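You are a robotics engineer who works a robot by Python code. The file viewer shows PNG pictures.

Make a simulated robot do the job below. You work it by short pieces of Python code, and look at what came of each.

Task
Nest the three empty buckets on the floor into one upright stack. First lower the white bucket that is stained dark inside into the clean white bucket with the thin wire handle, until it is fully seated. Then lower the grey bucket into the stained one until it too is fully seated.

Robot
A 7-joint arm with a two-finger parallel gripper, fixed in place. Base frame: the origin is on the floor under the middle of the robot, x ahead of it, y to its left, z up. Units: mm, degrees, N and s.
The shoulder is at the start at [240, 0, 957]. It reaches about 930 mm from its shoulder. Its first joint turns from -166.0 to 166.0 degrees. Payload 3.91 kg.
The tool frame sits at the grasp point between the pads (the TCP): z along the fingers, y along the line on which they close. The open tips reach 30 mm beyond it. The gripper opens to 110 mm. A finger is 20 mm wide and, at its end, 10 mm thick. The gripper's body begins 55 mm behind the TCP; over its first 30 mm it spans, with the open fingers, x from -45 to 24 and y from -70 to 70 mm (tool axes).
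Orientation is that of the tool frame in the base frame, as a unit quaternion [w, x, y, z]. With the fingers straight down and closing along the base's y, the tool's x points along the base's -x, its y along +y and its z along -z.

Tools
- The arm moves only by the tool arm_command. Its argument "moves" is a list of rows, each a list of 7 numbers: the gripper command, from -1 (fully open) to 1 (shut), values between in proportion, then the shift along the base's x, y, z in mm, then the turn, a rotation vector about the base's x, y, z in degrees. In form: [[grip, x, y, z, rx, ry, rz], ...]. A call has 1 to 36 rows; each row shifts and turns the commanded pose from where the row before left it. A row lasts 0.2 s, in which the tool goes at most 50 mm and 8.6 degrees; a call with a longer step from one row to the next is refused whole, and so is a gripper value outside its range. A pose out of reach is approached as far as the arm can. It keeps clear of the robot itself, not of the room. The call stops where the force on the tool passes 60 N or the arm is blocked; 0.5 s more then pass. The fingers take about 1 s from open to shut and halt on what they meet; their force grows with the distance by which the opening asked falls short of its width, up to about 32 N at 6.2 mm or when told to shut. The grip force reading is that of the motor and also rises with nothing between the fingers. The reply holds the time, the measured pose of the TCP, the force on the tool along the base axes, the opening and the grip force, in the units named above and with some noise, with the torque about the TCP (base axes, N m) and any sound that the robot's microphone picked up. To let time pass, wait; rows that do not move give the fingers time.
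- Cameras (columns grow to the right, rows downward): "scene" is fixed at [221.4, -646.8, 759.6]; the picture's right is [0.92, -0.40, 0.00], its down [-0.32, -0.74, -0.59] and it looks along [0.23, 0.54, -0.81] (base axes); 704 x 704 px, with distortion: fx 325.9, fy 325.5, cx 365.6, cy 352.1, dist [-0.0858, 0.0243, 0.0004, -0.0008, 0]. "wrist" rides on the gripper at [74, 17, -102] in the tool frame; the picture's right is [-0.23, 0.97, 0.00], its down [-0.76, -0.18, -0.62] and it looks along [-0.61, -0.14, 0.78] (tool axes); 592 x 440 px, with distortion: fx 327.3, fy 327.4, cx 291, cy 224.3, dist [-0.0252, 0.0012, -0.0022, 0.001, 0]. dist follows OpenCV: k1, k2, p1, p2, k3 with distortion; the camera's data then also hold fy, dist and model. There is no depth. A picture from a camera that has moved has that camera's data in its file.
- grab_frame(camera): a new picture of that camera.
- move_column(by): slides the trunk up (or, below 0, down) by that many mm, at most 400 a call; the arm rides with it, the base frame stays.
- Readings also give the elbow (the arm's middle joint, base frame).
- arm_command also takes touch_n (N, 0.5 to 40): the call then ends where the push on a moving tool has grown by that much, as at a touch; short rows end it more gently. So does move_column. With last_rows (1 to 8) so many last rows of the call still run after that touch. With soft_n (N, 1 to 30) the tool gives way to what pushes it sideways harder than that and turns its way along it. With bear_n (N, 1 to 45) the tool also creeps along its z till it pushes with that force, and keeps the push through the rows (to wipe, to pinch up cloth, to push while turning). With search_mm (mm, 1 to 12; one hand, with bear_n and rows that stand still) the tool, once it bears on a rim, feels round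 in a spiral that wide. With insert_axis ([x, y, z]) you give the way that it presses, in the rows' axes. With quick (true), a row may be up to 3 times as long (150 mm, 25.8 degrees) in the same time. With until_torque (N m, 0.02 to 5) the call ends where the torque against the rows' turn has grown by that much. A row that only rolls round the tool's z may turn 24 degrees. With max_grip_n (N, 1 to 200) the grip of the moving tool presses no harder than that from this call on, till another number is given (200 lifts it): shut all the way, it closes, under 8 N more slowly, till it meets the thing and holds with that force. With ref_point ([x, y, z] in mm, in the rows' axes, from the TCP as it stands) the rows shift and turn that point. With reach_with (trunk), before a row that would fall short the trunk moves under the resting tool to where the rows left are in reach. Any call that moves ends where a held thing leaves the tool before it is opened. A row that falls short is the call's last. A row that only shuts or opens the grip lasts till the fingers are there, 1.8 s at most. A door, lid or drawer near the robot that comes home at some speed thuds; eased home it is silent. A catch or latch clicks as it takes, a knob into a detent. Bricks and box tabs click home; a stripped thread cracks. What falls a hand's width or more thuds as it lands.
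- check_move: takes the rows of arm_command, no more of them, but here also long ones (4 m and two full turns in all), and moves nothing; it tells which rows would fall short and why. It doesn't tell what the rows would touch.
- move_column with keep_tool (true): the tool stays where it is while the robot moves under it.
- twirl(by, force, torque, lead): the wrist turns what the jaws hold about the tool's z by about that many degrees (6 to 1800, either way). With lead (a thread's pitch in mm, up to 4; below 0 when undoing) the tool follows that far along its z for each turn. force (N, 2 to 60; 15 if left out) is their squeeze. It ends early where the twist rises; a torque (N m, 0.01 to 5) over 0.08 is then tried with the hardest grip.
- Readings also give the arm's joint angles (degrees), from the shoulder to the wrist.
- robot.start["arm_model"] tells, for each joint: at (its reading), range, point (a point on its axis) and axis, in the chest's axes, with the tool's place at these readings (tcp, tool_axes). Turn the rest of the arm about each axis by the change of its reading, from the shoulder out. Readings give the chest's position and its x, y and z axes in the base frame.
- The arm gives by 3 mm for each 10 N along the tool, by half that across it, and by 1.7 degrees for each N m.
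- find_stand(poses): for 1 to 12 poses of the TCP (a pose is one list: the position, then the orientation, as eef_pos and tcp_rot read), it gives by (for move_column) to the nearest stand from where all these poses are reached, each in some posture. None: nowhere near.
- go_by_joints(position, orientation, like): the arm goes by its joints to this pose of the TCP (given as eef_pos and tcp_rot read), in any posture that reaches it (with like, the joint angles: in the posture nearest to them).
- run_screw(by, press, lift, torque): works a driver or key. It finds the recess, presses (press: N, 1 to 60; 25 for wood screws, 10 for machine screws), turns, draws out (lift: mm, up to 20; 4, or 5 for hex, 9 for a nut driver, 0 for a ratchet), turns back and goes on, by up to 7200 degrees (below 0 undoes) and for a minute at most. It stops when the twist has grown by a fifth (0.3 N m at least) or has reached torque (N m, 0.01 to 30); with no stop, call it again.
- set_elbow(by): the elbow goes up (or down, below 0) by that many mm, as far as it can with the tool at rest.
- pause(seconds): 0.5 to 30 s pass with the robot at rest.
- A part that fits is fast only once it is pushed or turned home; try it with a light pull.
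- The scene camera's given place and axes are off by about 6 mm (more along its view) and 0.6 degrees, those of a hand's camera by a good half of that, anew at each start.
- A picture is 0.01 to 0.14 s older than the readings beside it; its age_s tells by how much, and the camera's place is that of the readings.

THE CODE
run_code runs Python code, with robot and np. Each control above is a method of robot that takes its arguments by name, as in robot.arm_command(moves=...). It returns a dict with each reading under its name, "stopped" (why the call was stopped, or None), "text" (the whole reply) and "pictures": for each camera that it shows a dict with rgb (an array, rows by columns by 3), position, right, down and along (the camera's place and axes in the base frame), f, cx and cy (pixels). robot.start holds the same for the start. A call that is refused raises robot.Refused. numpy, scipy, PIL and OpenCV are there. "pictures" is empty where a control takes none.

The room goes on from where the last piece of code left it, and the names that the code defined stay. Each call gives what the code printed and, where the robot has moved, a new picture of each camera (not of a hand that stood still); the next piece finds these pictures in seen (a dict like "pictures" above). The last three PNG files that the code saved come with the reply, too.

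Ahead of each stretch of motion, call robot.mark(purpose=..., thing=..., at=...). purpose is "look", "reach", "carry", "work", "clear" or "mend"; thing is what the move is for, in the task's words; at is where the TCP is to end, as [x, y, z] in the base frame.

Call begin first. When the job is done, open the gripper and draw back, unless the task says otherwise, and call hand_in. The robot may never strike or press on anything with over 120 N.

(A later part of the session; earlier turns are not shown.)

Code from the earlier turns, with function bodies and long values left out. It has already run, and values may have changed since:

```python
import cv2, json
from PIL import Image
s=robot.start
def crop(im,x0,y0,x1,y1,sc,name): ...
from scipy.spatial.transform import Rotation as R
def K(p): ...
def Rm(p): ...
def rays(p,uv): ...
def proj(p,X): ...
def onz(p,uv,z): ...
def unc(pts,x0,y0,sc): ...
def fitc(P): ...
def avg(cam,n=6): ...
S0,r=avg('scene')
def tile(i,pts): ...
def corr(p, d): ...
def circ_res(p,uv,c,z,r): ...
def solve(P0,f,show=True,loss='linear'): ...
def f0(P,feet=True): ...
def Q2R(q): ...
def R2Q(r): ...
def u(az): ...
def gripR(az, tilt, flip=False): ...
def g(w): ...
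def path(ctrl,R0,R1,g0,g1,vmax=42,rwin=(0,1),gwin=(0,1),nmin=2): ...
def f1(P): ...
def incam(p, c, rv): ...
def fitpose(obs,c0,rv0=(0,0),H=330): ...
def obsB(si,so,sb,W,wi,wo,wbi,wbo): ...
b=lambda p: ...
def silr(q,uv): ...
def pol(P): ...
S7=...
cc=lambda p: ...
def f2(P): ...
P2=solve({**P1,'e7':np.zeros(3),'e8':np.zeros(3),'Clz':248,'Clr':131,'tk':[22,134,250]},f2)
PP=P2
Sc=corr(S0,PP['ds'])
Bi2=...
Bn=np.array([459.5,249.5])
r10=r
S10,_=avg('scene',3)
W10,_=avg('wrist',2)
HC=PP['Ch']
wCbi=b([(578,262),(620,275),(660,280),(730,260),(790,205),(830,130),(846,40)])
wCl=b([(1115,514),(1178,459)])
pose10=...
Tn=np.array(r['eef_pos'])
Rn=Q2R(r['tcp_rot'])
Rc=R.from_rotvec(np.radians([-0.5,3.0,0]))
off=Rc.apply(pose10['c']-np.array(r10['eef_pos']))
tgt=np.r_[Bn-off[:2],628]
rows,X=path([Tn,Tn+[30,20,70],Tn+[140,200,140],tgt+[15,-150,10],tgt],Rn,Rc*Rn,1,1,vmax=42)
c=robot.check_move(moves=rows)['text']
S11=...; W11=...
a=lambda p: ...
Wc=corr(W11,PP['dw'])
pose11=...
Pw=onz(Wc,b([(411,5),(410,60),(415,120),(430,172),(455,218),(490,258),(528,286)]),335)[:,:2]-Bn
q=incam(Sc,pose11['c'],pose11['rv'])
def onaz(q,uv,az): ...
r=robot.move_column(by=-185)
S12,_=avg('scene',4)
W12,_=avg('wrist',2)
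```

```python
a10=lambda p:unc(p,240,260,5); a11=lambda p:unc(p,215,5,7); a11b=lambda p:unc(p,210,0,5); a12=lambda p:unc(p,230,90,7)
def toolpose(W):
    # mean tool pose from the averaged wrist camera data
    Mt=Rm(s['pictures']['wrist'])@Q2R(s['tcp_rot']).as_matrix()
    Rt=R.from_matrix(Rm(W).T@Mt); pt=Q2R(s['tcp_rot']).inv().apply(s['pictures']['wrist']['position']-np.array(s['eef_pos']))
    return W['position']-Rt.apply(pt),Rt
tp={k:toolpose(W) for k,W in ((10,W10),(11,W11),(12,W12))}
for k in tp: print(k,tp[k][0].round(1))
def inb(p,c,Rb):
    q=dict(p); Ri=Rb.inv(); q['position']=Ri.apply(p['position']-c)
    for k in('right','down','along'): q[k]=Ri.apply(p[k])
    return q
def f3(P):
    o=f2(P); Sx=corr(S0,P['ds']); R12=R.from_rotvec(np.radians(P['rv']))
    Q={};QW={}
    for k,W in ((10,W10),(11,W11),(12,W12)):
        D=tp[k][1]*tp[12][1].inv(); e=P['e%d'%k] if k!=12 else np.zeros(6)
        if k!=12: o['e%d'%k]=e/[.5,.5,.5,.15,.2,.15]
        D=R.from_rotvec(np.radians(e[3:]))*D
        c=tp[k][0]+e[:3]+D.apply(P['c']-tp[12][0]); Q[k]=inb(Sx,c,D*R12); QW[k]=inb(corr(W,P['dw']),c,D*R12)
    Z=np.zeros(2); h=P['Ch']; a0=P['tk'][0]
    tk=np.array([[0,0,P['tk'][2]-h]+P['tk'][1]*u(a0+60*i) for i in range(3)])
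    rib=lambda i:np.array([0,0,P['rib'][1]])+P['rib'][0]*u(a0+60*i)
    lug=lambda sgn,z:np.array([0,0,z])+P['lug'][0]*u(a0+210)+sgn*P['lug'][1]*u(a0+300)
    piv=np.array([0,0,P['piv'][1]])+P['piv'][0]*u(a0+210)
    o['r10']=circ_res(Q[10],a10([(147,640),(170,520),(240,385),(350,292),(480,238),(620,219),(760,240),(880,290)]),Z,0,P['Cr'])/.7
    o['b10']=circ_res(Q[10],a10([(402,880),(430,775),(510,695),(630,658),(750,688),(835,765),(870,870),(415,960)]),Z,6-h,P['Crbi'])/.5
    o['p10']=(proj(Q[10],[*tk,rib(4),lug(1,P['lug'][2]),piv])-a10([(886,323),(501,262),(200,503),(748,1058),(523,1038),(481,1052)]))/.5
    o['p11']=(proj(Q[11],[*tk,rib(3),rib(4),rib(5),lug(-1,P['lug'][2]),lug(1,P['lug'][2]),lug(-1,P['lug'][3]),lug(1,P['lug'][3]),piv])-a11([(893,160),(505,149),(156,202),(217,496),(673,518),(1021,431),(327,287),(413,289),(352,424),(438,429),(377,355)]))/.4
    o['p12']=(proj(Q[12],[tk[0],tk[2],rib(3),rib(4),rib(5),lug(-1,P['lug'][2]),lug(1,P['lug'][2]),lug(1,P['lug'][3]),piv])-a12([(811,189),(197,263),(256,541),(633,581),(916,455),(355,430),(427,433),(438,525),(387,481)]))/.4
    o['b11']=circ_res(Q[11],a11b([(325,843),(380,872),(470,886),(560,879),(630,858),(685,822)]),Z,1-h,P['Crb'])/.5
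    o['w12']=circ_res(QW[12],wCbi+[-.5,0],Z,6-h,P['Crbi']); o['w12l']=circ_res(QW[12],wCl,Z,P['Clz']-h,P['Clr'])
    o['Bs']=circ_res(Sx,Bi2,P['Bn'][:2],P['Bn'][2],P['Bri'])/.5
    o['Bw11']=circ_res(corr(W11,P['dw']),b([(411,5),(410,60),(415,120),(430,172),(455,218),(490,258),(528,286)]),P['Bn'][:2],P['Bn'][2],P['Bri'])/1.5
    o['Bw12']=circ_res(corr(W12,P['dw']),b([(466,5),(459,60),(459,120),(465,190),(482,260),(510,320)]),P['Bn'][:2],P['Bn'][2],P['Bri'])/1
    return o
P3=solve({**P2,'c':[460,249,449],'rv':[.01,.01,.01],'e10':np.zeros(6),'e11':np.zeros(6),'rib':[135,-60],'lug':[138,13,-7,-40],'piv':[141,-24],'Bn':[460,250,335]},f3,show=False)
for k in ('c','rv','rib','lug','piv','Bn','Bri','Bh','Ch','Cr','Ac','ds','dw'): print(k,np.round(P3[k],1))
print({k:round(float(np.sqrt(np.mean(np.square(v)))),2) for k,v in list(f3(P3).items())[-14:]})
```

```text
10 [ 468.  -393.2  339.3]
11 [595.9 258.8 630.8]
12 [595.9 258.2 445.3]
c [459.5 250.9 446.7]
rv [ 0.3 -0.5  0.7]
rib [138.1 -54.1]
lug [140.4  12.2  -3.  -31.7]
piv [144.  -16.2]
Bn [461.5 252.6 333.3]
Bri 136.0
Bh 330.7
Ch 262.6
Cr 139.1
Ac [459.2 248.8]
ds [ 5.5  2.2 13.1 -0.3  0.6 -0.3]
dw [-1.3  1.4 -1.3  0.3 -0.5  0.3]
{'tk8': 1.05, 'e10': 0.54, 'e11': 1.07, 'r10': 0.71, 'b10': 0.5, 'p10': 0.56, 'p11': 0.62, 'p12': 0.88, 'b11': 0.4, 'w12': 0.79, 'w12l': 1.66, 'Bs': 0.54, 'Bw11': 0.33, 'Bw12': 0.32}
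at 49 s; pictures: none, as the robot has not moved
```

```python
rows=[[1,.5,.5,-8,0,0,0],[1,.5,.5,-12,0,0,0],[1,.5,.4,-12,0,0,0],[1,0,0,-12,0,0,0]]+[[1,0,0,-3,0,0,0]]*15
r=robot.arm_command(moves=rows,touch_n=7); print(r['text']); r13=r
S13,_=avg('scene',4); W13,_=avg('wrist',2)
crop(S13['rgb'],230,90,400,240,7,'a.png'); crop(W13['rgb'],0,0,592,440,2,'b.png')
```

```text
t: 52.6
eef_pos: [595.5, 261.5, 387.8]
tcp_rot: [0.113, 0.718, -0.678, -0.108]
ft_force: [-0.2, -0.5, -1.5]
torque: [-0.04, -0.55, -0.03]
grip_width: 8.1
finger_force: 31.5
joint angles: [-72.8, 26.7, 63.8, 68.8, -20.3, -99.7, -78.1]
elbow: [321.1, 157.3, 665.7]
joints allow a turn about the tool's z of: [270.0, -100.0]
trunk travel left (down, up): [-494.0, 188.0]
chest position: [140.9, -0.1, 978.5]
chest axes: [[1.0, 0.0, -0.0001], [0.0, 1.0, -0.0001], [0.0001, 0.0001, 1.0]]
stopped in row 11: the force on the tool changed by as much as was asked; the commanded pose now lies on the row's line, as far along as the tool got
at 53 s; pictures: scene, wrist, a.png, b.png
```

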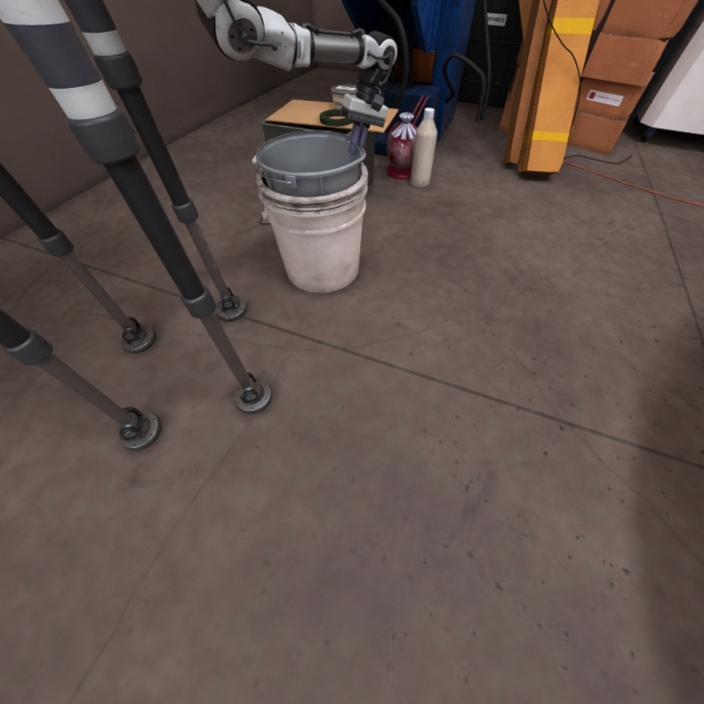

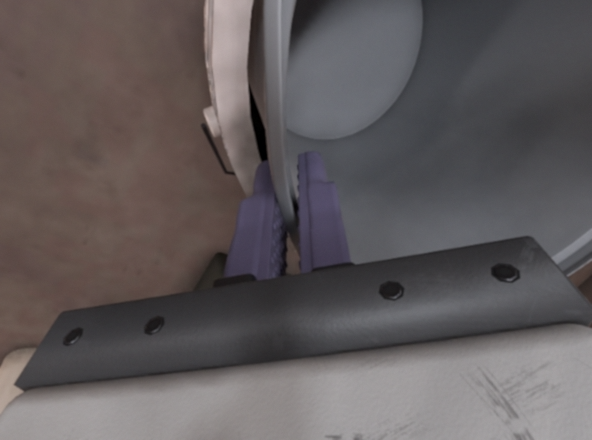

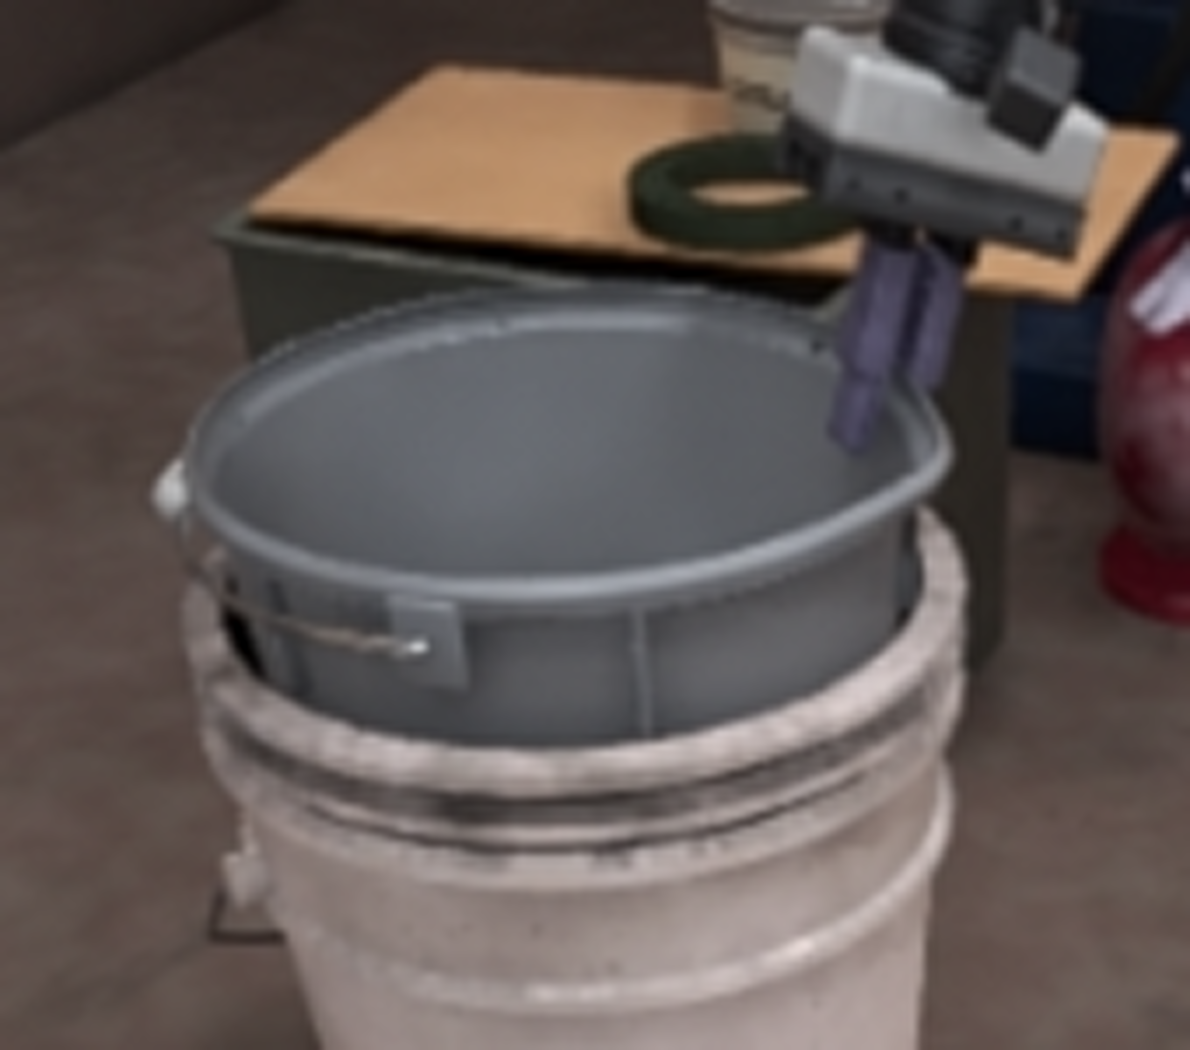

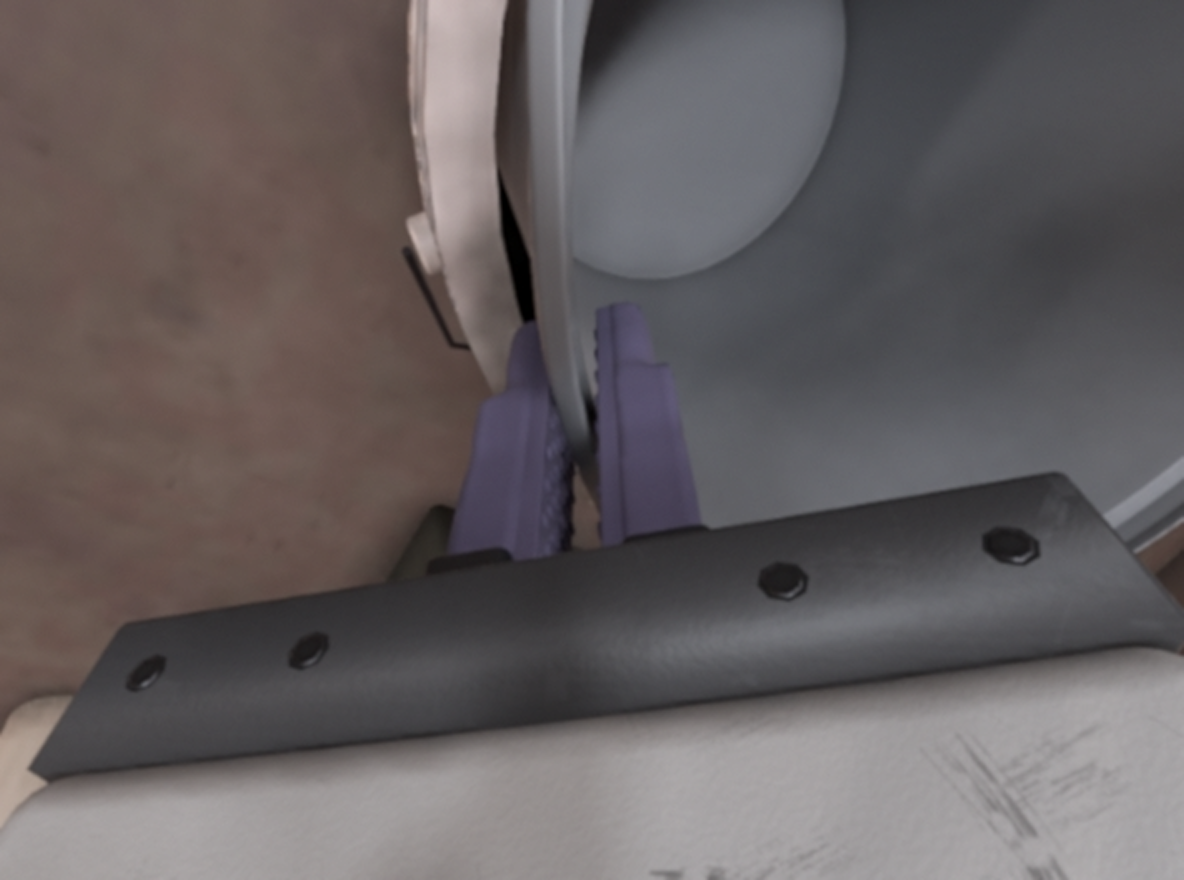

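```python
S13,_=avg('scene',10)
def enh(im,x0,y0,x1,y1,sc,gam=.75):
    c=cv2.resize(im[y0:y1,x0:x1].astype(np.float32),None,fx=sc,fy=sc,interpolation=cv2.INTER_LANCZOS4)
    c=c+0.8*(c-cv2.GaussianBlur(c,(0,0),sc*1.0))
    return (255*np.clip(c/220,0,1)**gam).astype(np.uint8)
Image.fromarray(enh(S13['rgb'],250,150,375,215,11)).save('a.png')
t=[enh(S13['rgb'],x,y,x+28,y+34,16) for x,y in ((256,165),(308,172),(346,148))]
t2=[enh(S7['rgb'],x,y,x+28,y+34,16) for x,y in ((256,165),(308,172),(346,148))]
Image.fromarray(np.vstack([np.hstack(t),np.hstack(t2)])).save('b.png')
tp[13]=toolpose(W13); D=tp[13][1]*tp[12][1].inv(); c13=tp[13][0]+D.apply(P3['c']-tp[12][0]); R13=D*R.from_rotvec(np.radians(P3['rv'])); print(tp[13][0],c13,np.degrees(R13.as_rotvec()))
for i in range(6):
    X=c13+R13.apply(np.array([0,0,P3['rib'][1]])+P3['rib'][0]*u(P3['tk'][0]+60*i)); print(i,X.round(1),np.linalg.norm(X[:2]-P3['Bn'][:2]).round(1))
```

```text
[597.0613439  259.94701788 388.36875669] [460.73648036 252.67749885 390.2611436 ] [ 0.42778351 -0.2790853   0.68591263]
0 [587.9 307.4 337.2] 137.8
1 [477.4 390.2 337.2] 138.5
2 [350.5 335.8 336.2] 138.8
3 [334.1 198.7 335.1] 138.3
4 [444.6 116.  335. ] 137.6
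5 [571.5 170.4 336.1] 137.4
at 53 s; pictures: a.png, b.png
```

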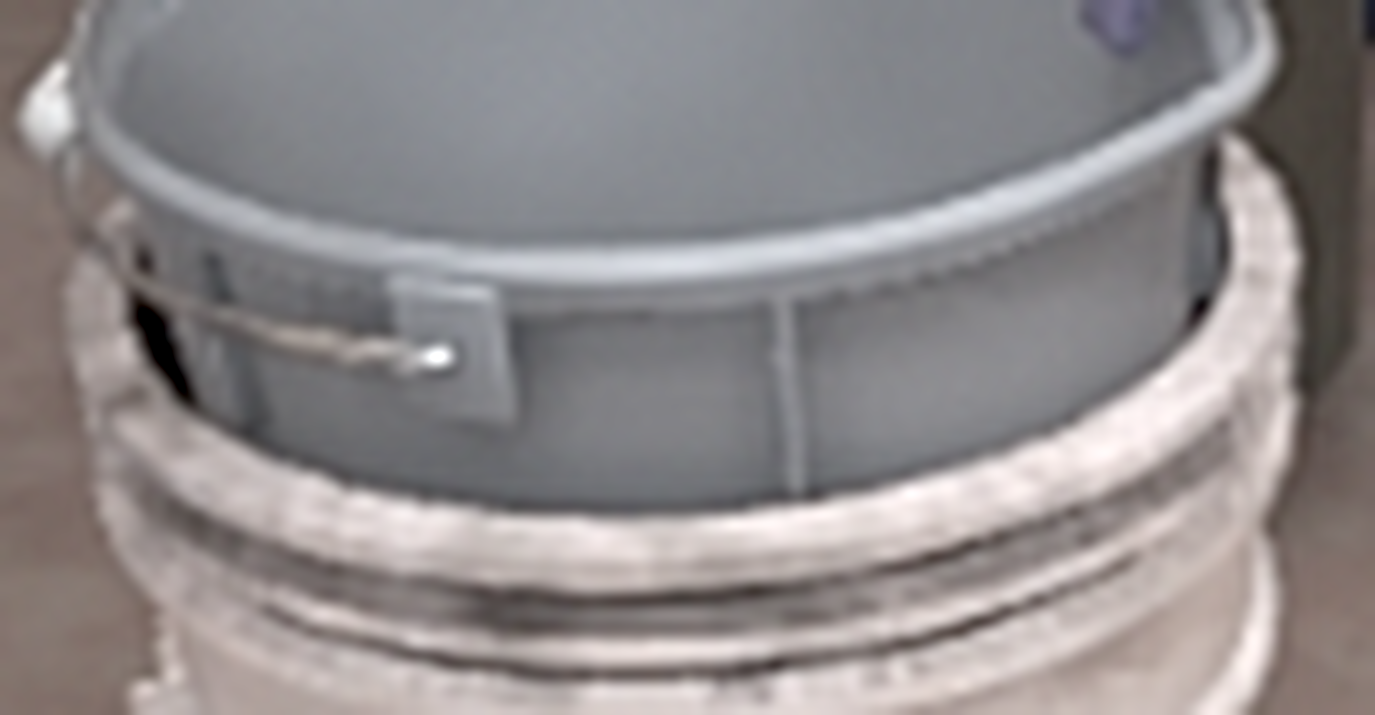

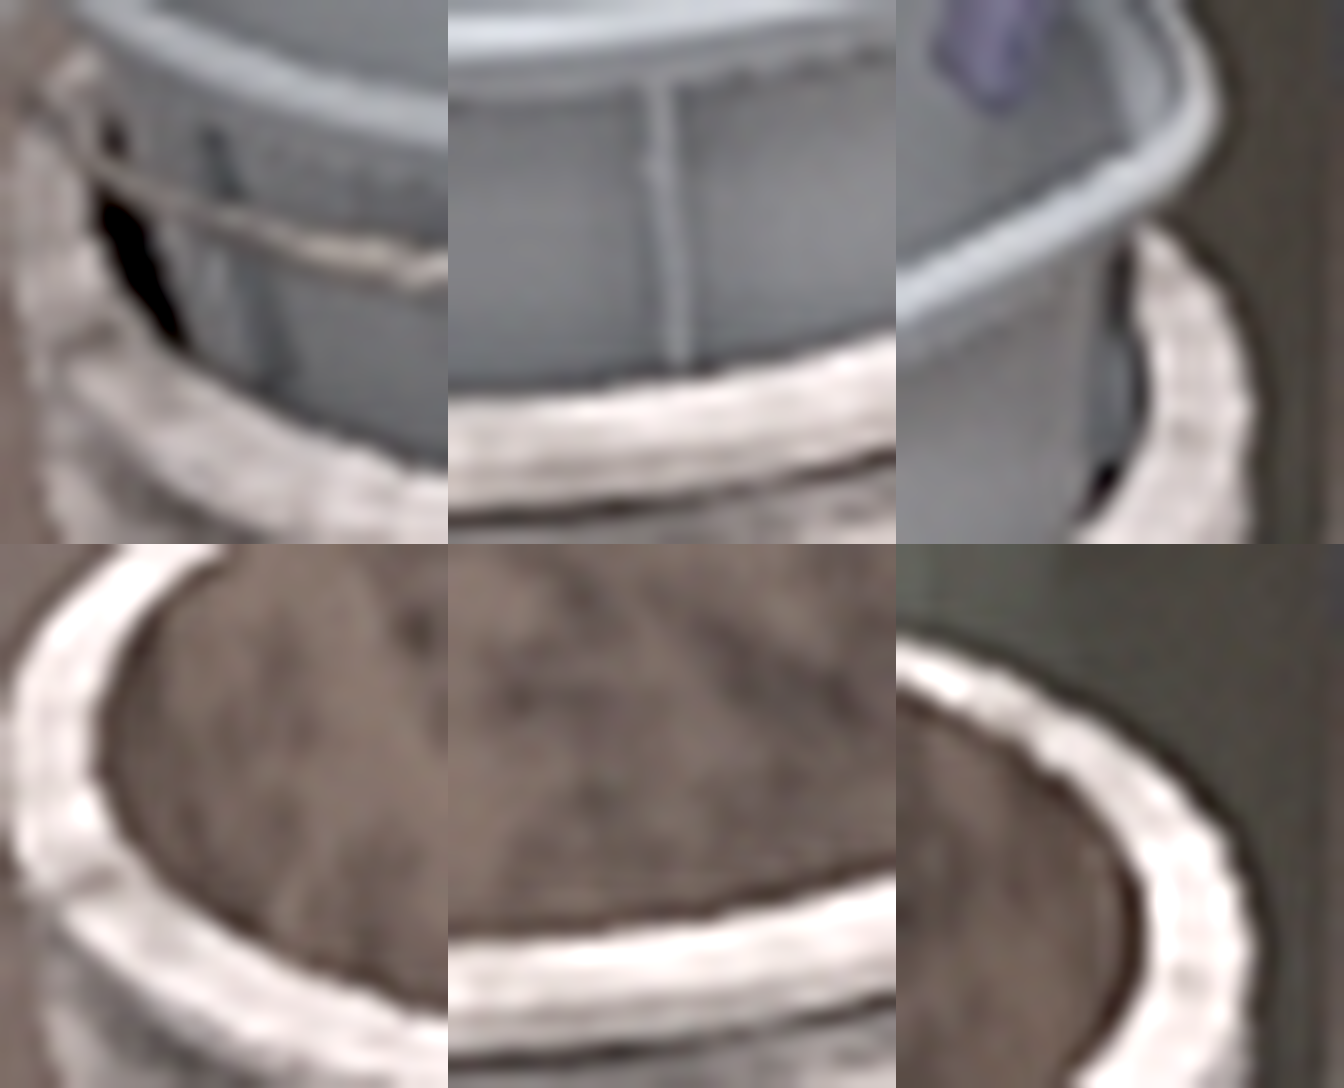

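```python
from scipy.ndimage import map_coordinates
Sx=corr(S0,P3['ds']); Bn3=P3['Bn']
def edge_r(im,az):
    G=im.astype(float)[...,0]; rr=np.arange(122,146,.25)
    uv=proj(Sx,[Bn3+x*u(az) for x in rr]); v=map_coordinates(G,[uv[:,1],uv[:,0]],order=3)
    lo=v[(rr>127)&(rr<131)].mean(); hi=v[rr>142].mean(); m=(lo+hi)/2
    i=np.where(v<m)[0].max(); return rr[i]
for az in range(186,346,3): print(az,edge_r(S7['rgb'],az),edge_r(S13['rgb'],az), round(edge_r(S13['rgb'],az)-edge_r(S7['rgb'],az),2),'<' if abs((az-23.3+30)%60-30)<2.5 else '')
t=[enh(S10['rgb'],320,448,410,485,14),enh(S11['rgb'],285,22,375,85,14)]
Image.fromarray(np.vstack(t)).save('a.png')
```

```text
186 137.5 138.5 1.0 
189 137.25 138.5 1.25 
192 138.25 140.25 2.0 
195 138.0 139.75 1.75 
198 137.5 137.75 0.25 
201 138.0 137.5 -0.5 <
204 137.5 137.75 0.25 <
207 137.5 138.25 0.75 
210 137.25 137.75 0.5 
213 136.75 137.0 0.25 
216 137.5 137.5 0.0 
219 137.5 137.75 0.25 
222 137.0 137.25 0.25 
225 137.25 137.0 -0.25 
228 137.0 136.75 -0.25 
231 136.25 136.25 0.0 
234 136.75 136.75 0.0 
237 136.25 136.5 0.25 
240 135.75 136.0 0.25 
243 135.75 136.25 0.5 
246 136.75 137.0 0.25 
249 136.25 136.25 0.0 
252 136.25 136.5 0.25 
255 136.0 136.25 0.25 
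258 136.5 136.5 0.0 
261 135.75 135.75 0.0 <
264 136.25 136.75 0.5 <
267 135.5 135.5 0.0 
270 135.75 136.25 0.5 
273 135.25 135.75 0.5 
276 135.0 135.25 0.25 
279 135.0 135.25 0.25 
282 135.25 135.75 0.5 
285 136.0 136.25 0.25 
288 135.5 135.75 0.25 
291 136.25 137.0 0.75 
294 136.5 137.0 0.5 
297 135.5 136.25 0.75 
300 135.75 136.0 0.25 
303 135.5 136.25 0.75 
306 135.25 135.75 0.5 
309 135.75 136.0 0.25 
312 135.75 136.0 0.25 
315 135.5 136.5 1.0 
318 135.75 136.5 0.75 
321 135.75 136.5 0.75 <
324 135.75 136.0 0.25 <
327 135.75 135.75 0.0 
330 136.0 136.0 0.0 
333 136.0 136.5 0.5 
336 135.75 136.25 0.5 
339 135.75 136.25 0.5 
342 135.75 136.25 0.5 
345 136.25 136.5 0.25
at 53 s; pictures: a.png
```

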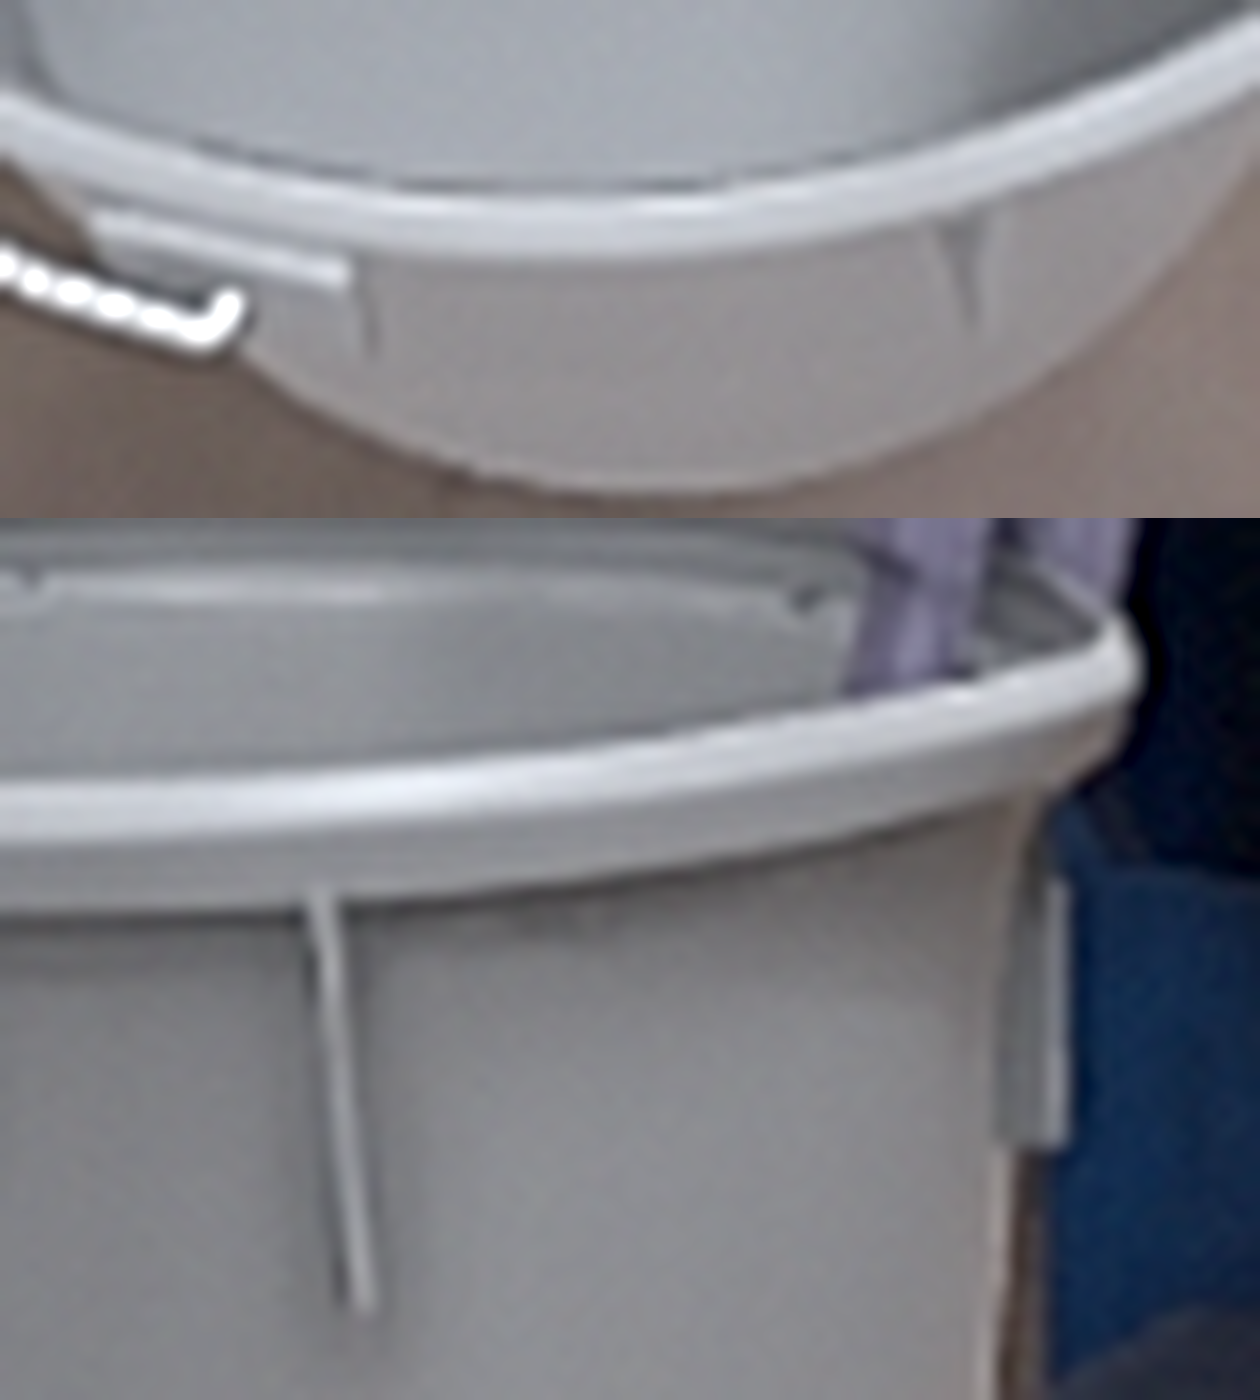

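```python
robot.mark(purpose='work',thing='grey bucket',at=[595,261,386])
r=robot.arm_command(moves=[[1,0,0,-.7,0,-.4,0]]*3+[[1,0,0,0,0,0,0]]*3,ref_point=[-17,0,-53]); print(r['text']); r14=r
S14,_=avg('scene',6); W14,_=avg('wrist',3)
F=np.array(r.get('mean force',r['ft_force']))-[0,0,-4.2]; M=np.array(r['torque'])-[0,-.62,0]
print('contact',F,M,'centroid from TCP',(-M[1]-.053*F[0])/F[2]*1000,(M[0]-.053*F[1])/F[2]*1000)
Image.fromarray(np.vstack([enh(S13['rgb'],250,150,375,215,10),enh(S14['rgb'],250,150,375,215,10)])).save('a.png')
print(toolpose(W14)[0])
```

```text
t: 53.9
eef_pos: [595.0, 259.8, 387.7]
tcp_rot: [0.112, 0.718, -0.679, -0.106]
ft_force: [-1.2, -0.2, 2.5]
mean force: [-1.4, 0.4, 2.85]
torque: [0.03, -0.17, -0.09]
grip_width: 7.9
finger_force: 32.0
joint angles: [-73.3, 26.2, 64.0, 69.5, -19.8, -99.7, -77.8]
elbow: [320.6, 154.9, 663.4]
joints allow a turn about the tool's z of: [270.0, -100.0]
trunk travel left (down, up): [-494.0, 188.0]
chest position: [140.6, -0.3, 978.6]
chest axes: [[1.0, 0.0, 0.0002], [0.0, 1.0, 0.0001], [-0.0002, -0.0001, 1.0]]
contact [-1.4   0.4   7.05] [ 0.03  0.45 -0.09] centroid from TCP -53.30496453900709 1.2482269503546095
[595.84918341 258.02399971 387.4638469 ]
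at 54 s; pictures: scene, wrist, a.png
```

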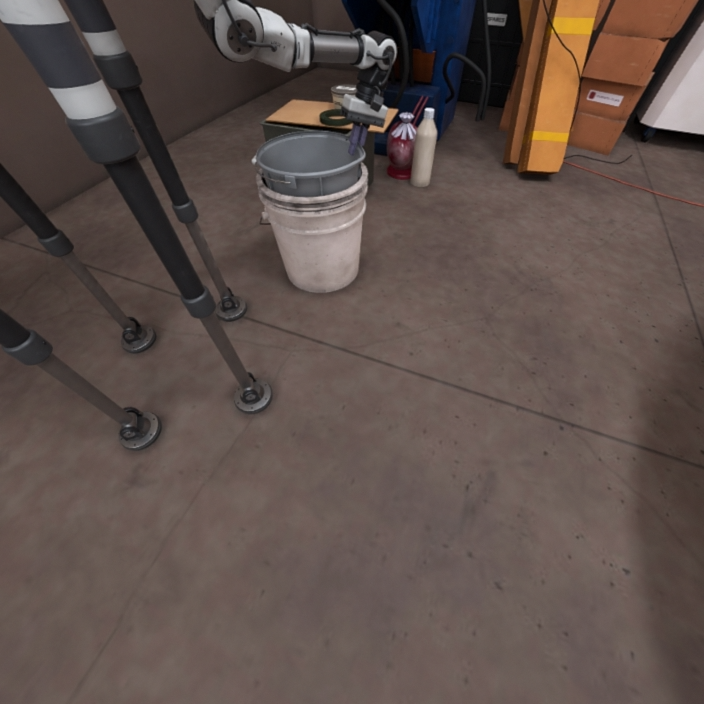

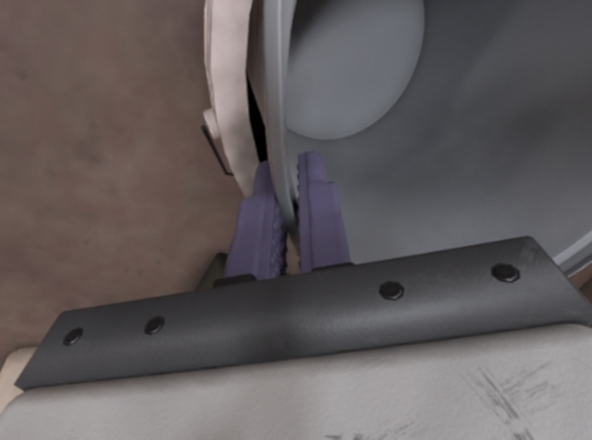

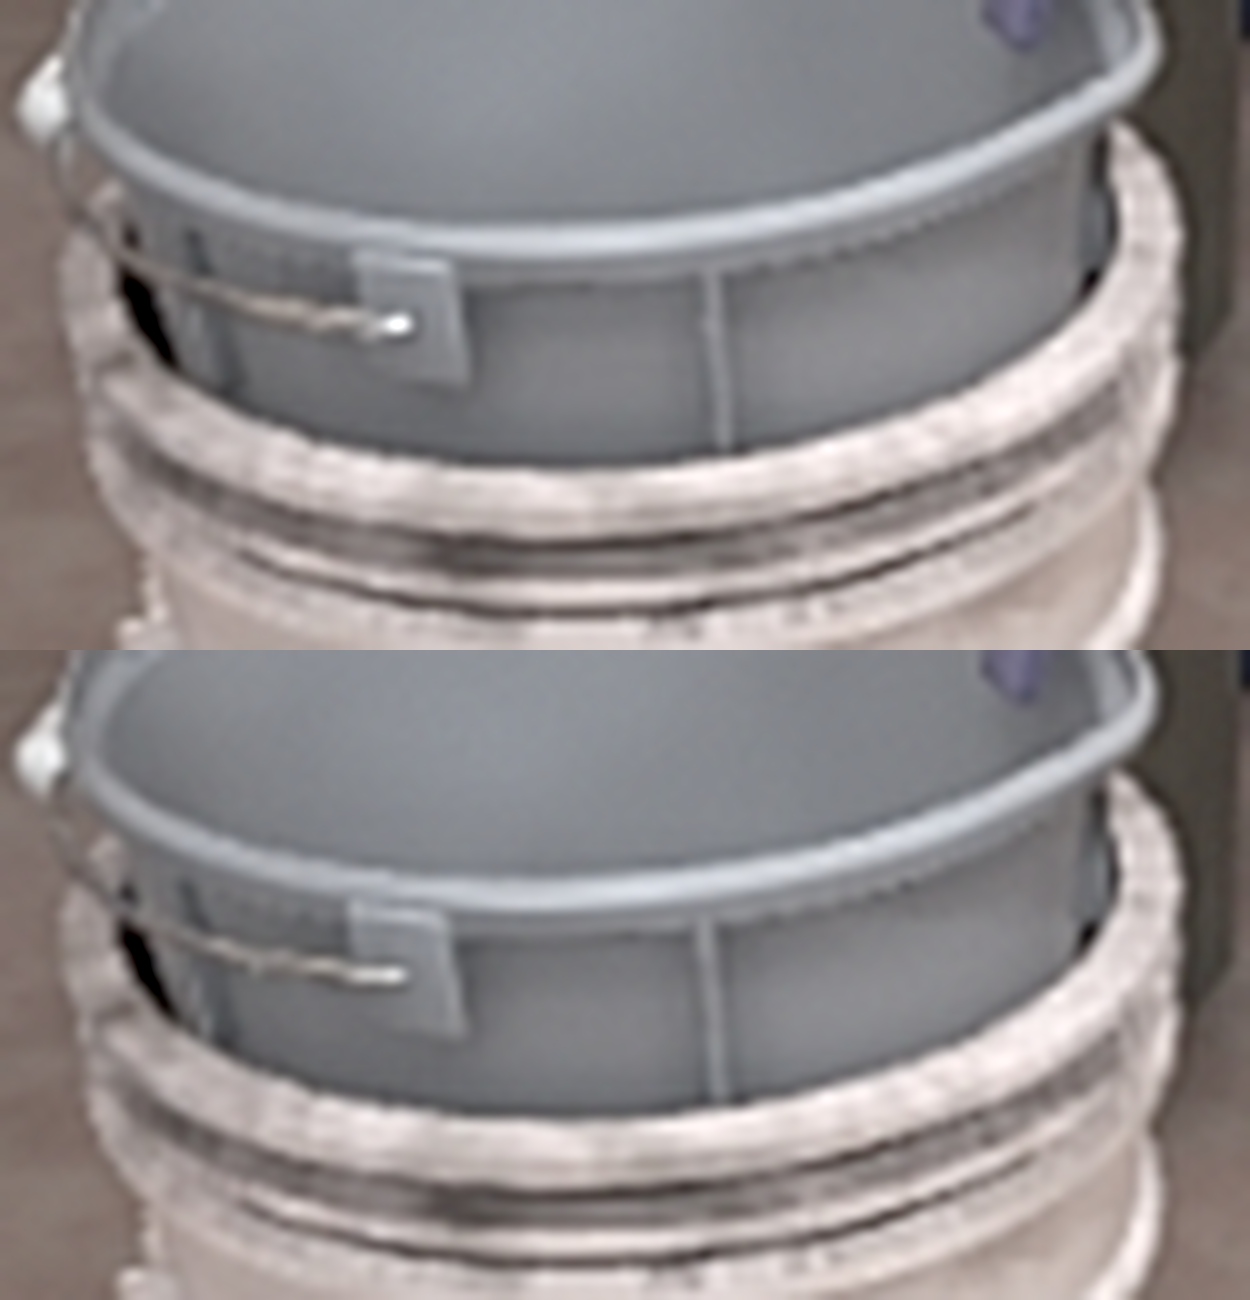

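```python
robot.mark(purpose='clear',thing='grey bucket',at=[650,262,520])
r=robot.arm_command(moves=[[g(42),0,0,0,0,0,0]]); print(r['text']); r15=r
S15,_=avg('scene',8); W15,_=avg('wrist',3)
Image.fromarray(np.vstack([enh(S14['rgb'],245,125,380,215,7),enh(S15['rgb'],245,125,380,215,7)])).save('a.png')
crop(W15['rgb'],0,0,592,440,2,'b.png')
```

```text
t: 55.1
eef_pos: [594.9, 260.2, 387.7]
tcp_rot: [0.112, 0.717, -0.68, -0.106]
ft_force: [-0.1, -0.3, -0.7]
mean force: [1.01, -0.43, -0.21]
torque: [-0.01, -0.01, 0.02]
grip_width: 42.1
finger_force: 0.1
joint angles: [-73.2, 26.3, 63.8, 69.4, -19.8, -99.8, -77.8]
elbow: [320.6, 154.9, 663.4]
joints allow a turn about the tool's z of: [270.0, -100.0]
trunk travel left (down, up): [-494.0, 189.0]
chest position: [140.8, -0.2, 978.6]
chest axes: [[1.0, 0.0, 0.0], [0.0, 1.0, 0.0], [0.0, 0.0, 1.0]]
at 55 s; pictures: scene, wrist, a.png, b.png
```

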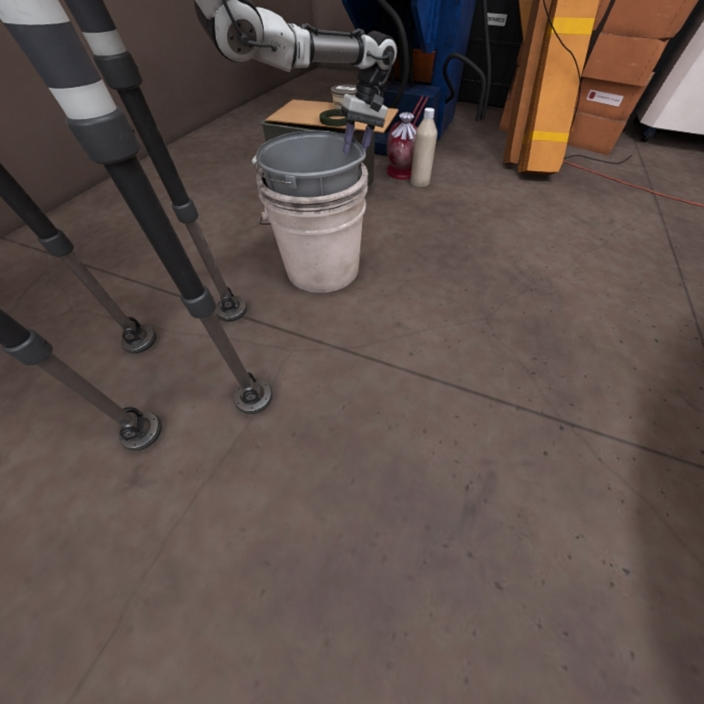

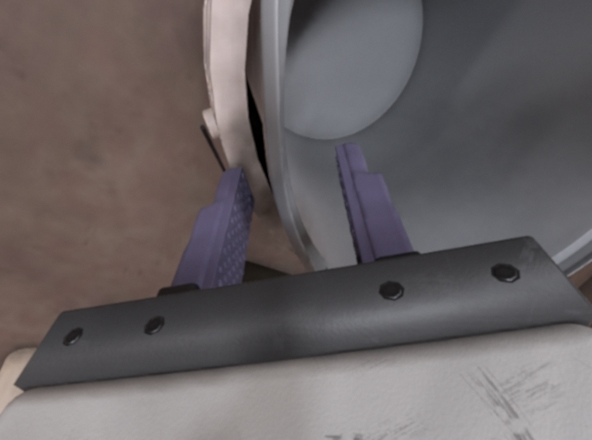

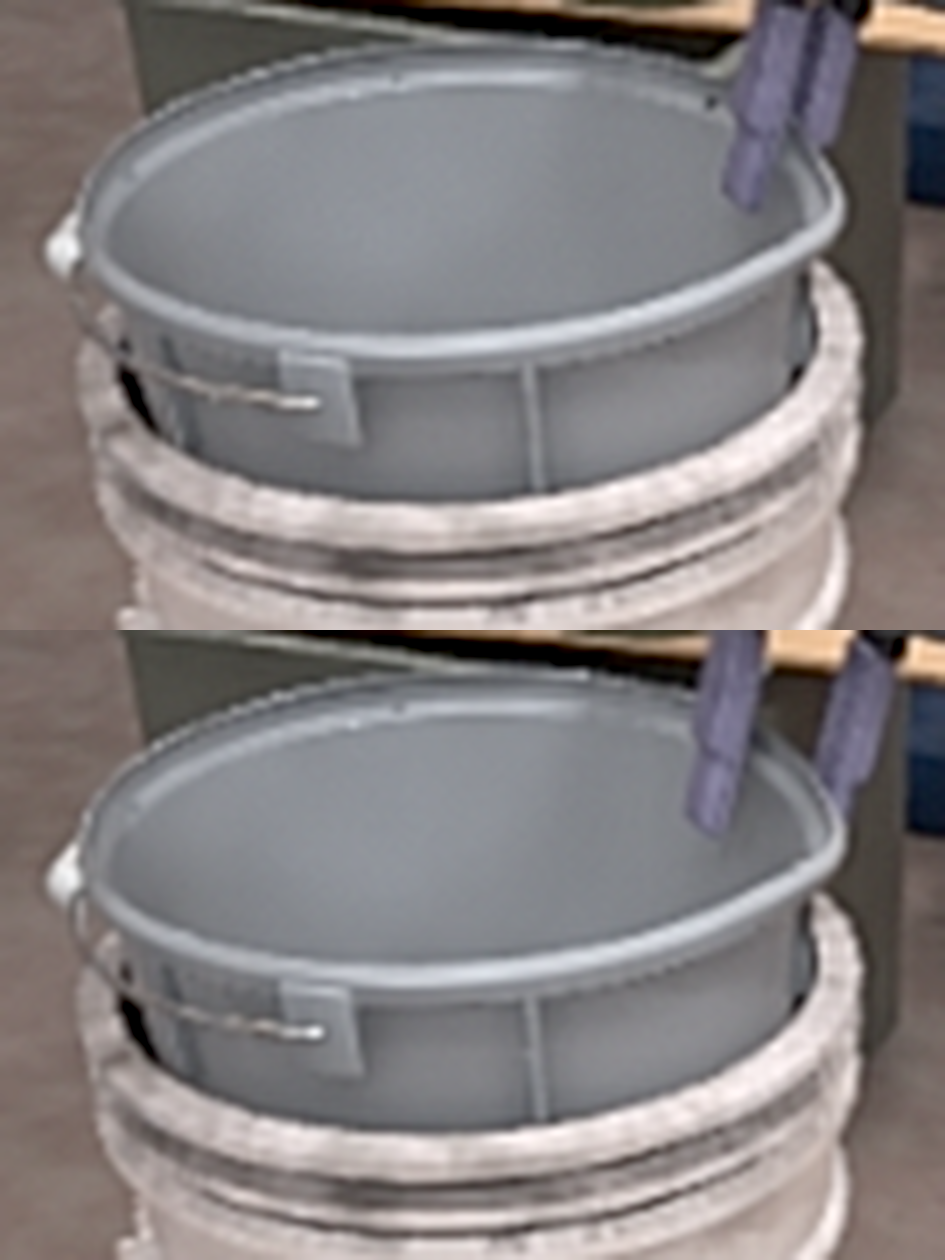

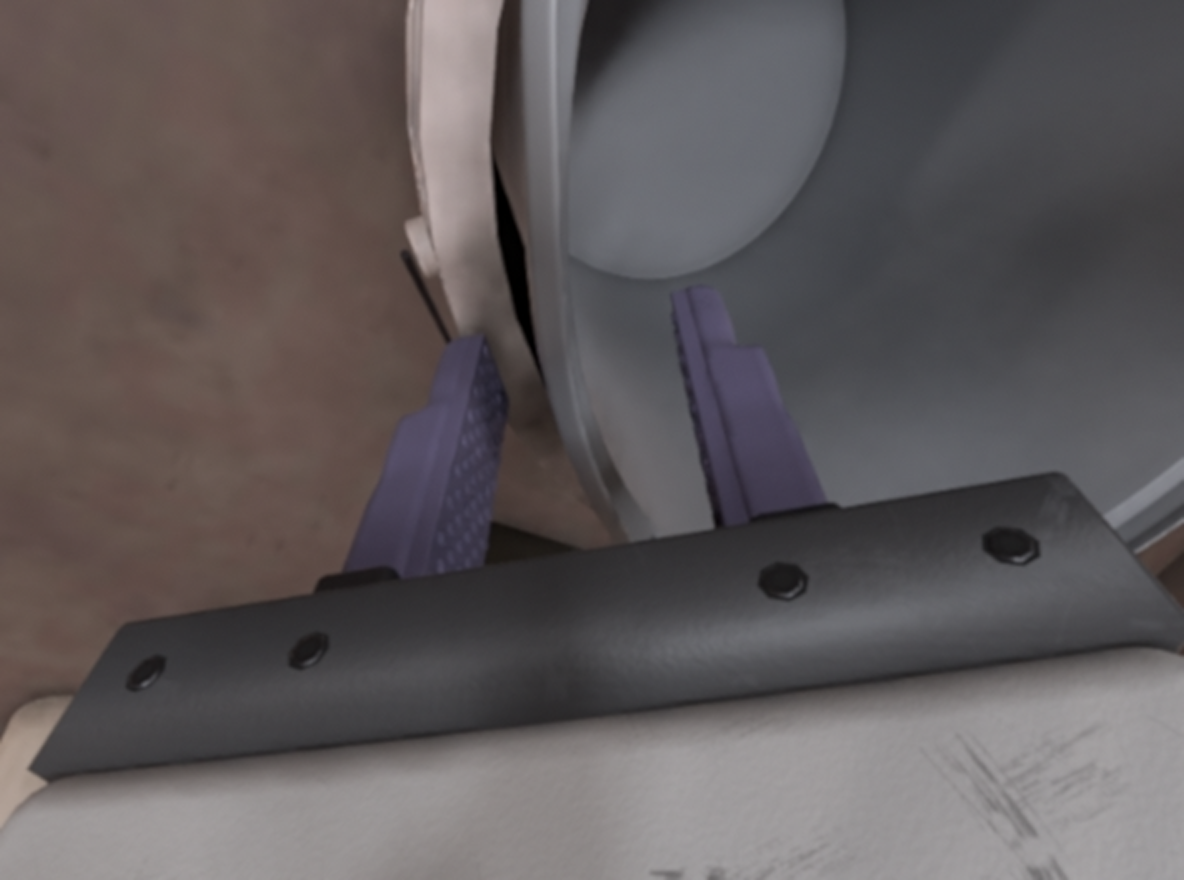

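```python
Tn=np.array(r15['eef_pos']); Rn=Q2R(r15['tcp_rot']); zt=Rn.as_matrix()[:,2]
end=Tn+[95,0,125]
rows,X=path([Tn,Tn-zt*85,end],Rn,Rn,g(42),-1,vmax=35,gwin=(.35,1))
c=robot.check_move(moves=rows)['text']; print(c)
if 'every row is in reach' in c:
    robot.mark(purpose='clear',thing='grey bucket',at=end.round().tolist())
    r=robot.arm_command(moves=rows); print(r['text'])
    S16,_=avg('scene',6); W16,_=avg('wrist',2)
    im=enh(S16['rgb'],235,105,395,305,6,.9).copy(); ov=im.copy()
    for cen,rad,col in [((461,252,389),139.3,(0,255,0)),((461.5,252.6,333.3),153.3,(255,0,0)),((459.2,248.8,3),127.5,(0,120,255))]:
        for p in proj(Sx,[np.array(cen)+rad*u(x) for x in range(0,360,10)]):
            cv2.circle(ov,tuple(int(v) for v in ((p-[235,105]+.5)*6)),2,col,-1)
    Image.fromarray(ov).save('a.png'); crop(W16['rgb'],0,0,592,440,2,'b.png')
    d=np.abs(S16['rgb'].astype(float)/S16['rgb'][500:].mean()*S0['rgb'][500:].mean()-S0['rgb']).max(2); Image.fromarray(np.clip(d*4,0,255).astype(np.uint8)).save('c.png')
```

```text
every row is in reach
t: 56.9
eef_pos: [689.0, 260.7, 511.3]
tcp_rot: [0.106, 0.718, -0.681, -0.1]
ft_force: [0.6, 0.0, -0.8]
torque: [-0.01, 0.0, -0.02]
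grip_width: 109.9
finger_force: 0.1
joint angles: [-58.5, 39.5, 55.2, 69.2, -30.0, -110.4, -84.5]
elbow: [392.6, 194.5, 715.1]
joints allow a turn about the tool's z of: [270.0, -100.0]
trunk travel left (down, up): [-494.0, 189.0]
chest position: [140.8, -0.2, 978.9]
chest axes: [[1.0, 0.0, 0.0], [0.0, 1.0, 0.0], [0.0, 0.0, 1.0]]
at 57 s; pictures: scene, wrist, a.png, b.png, c.png
```

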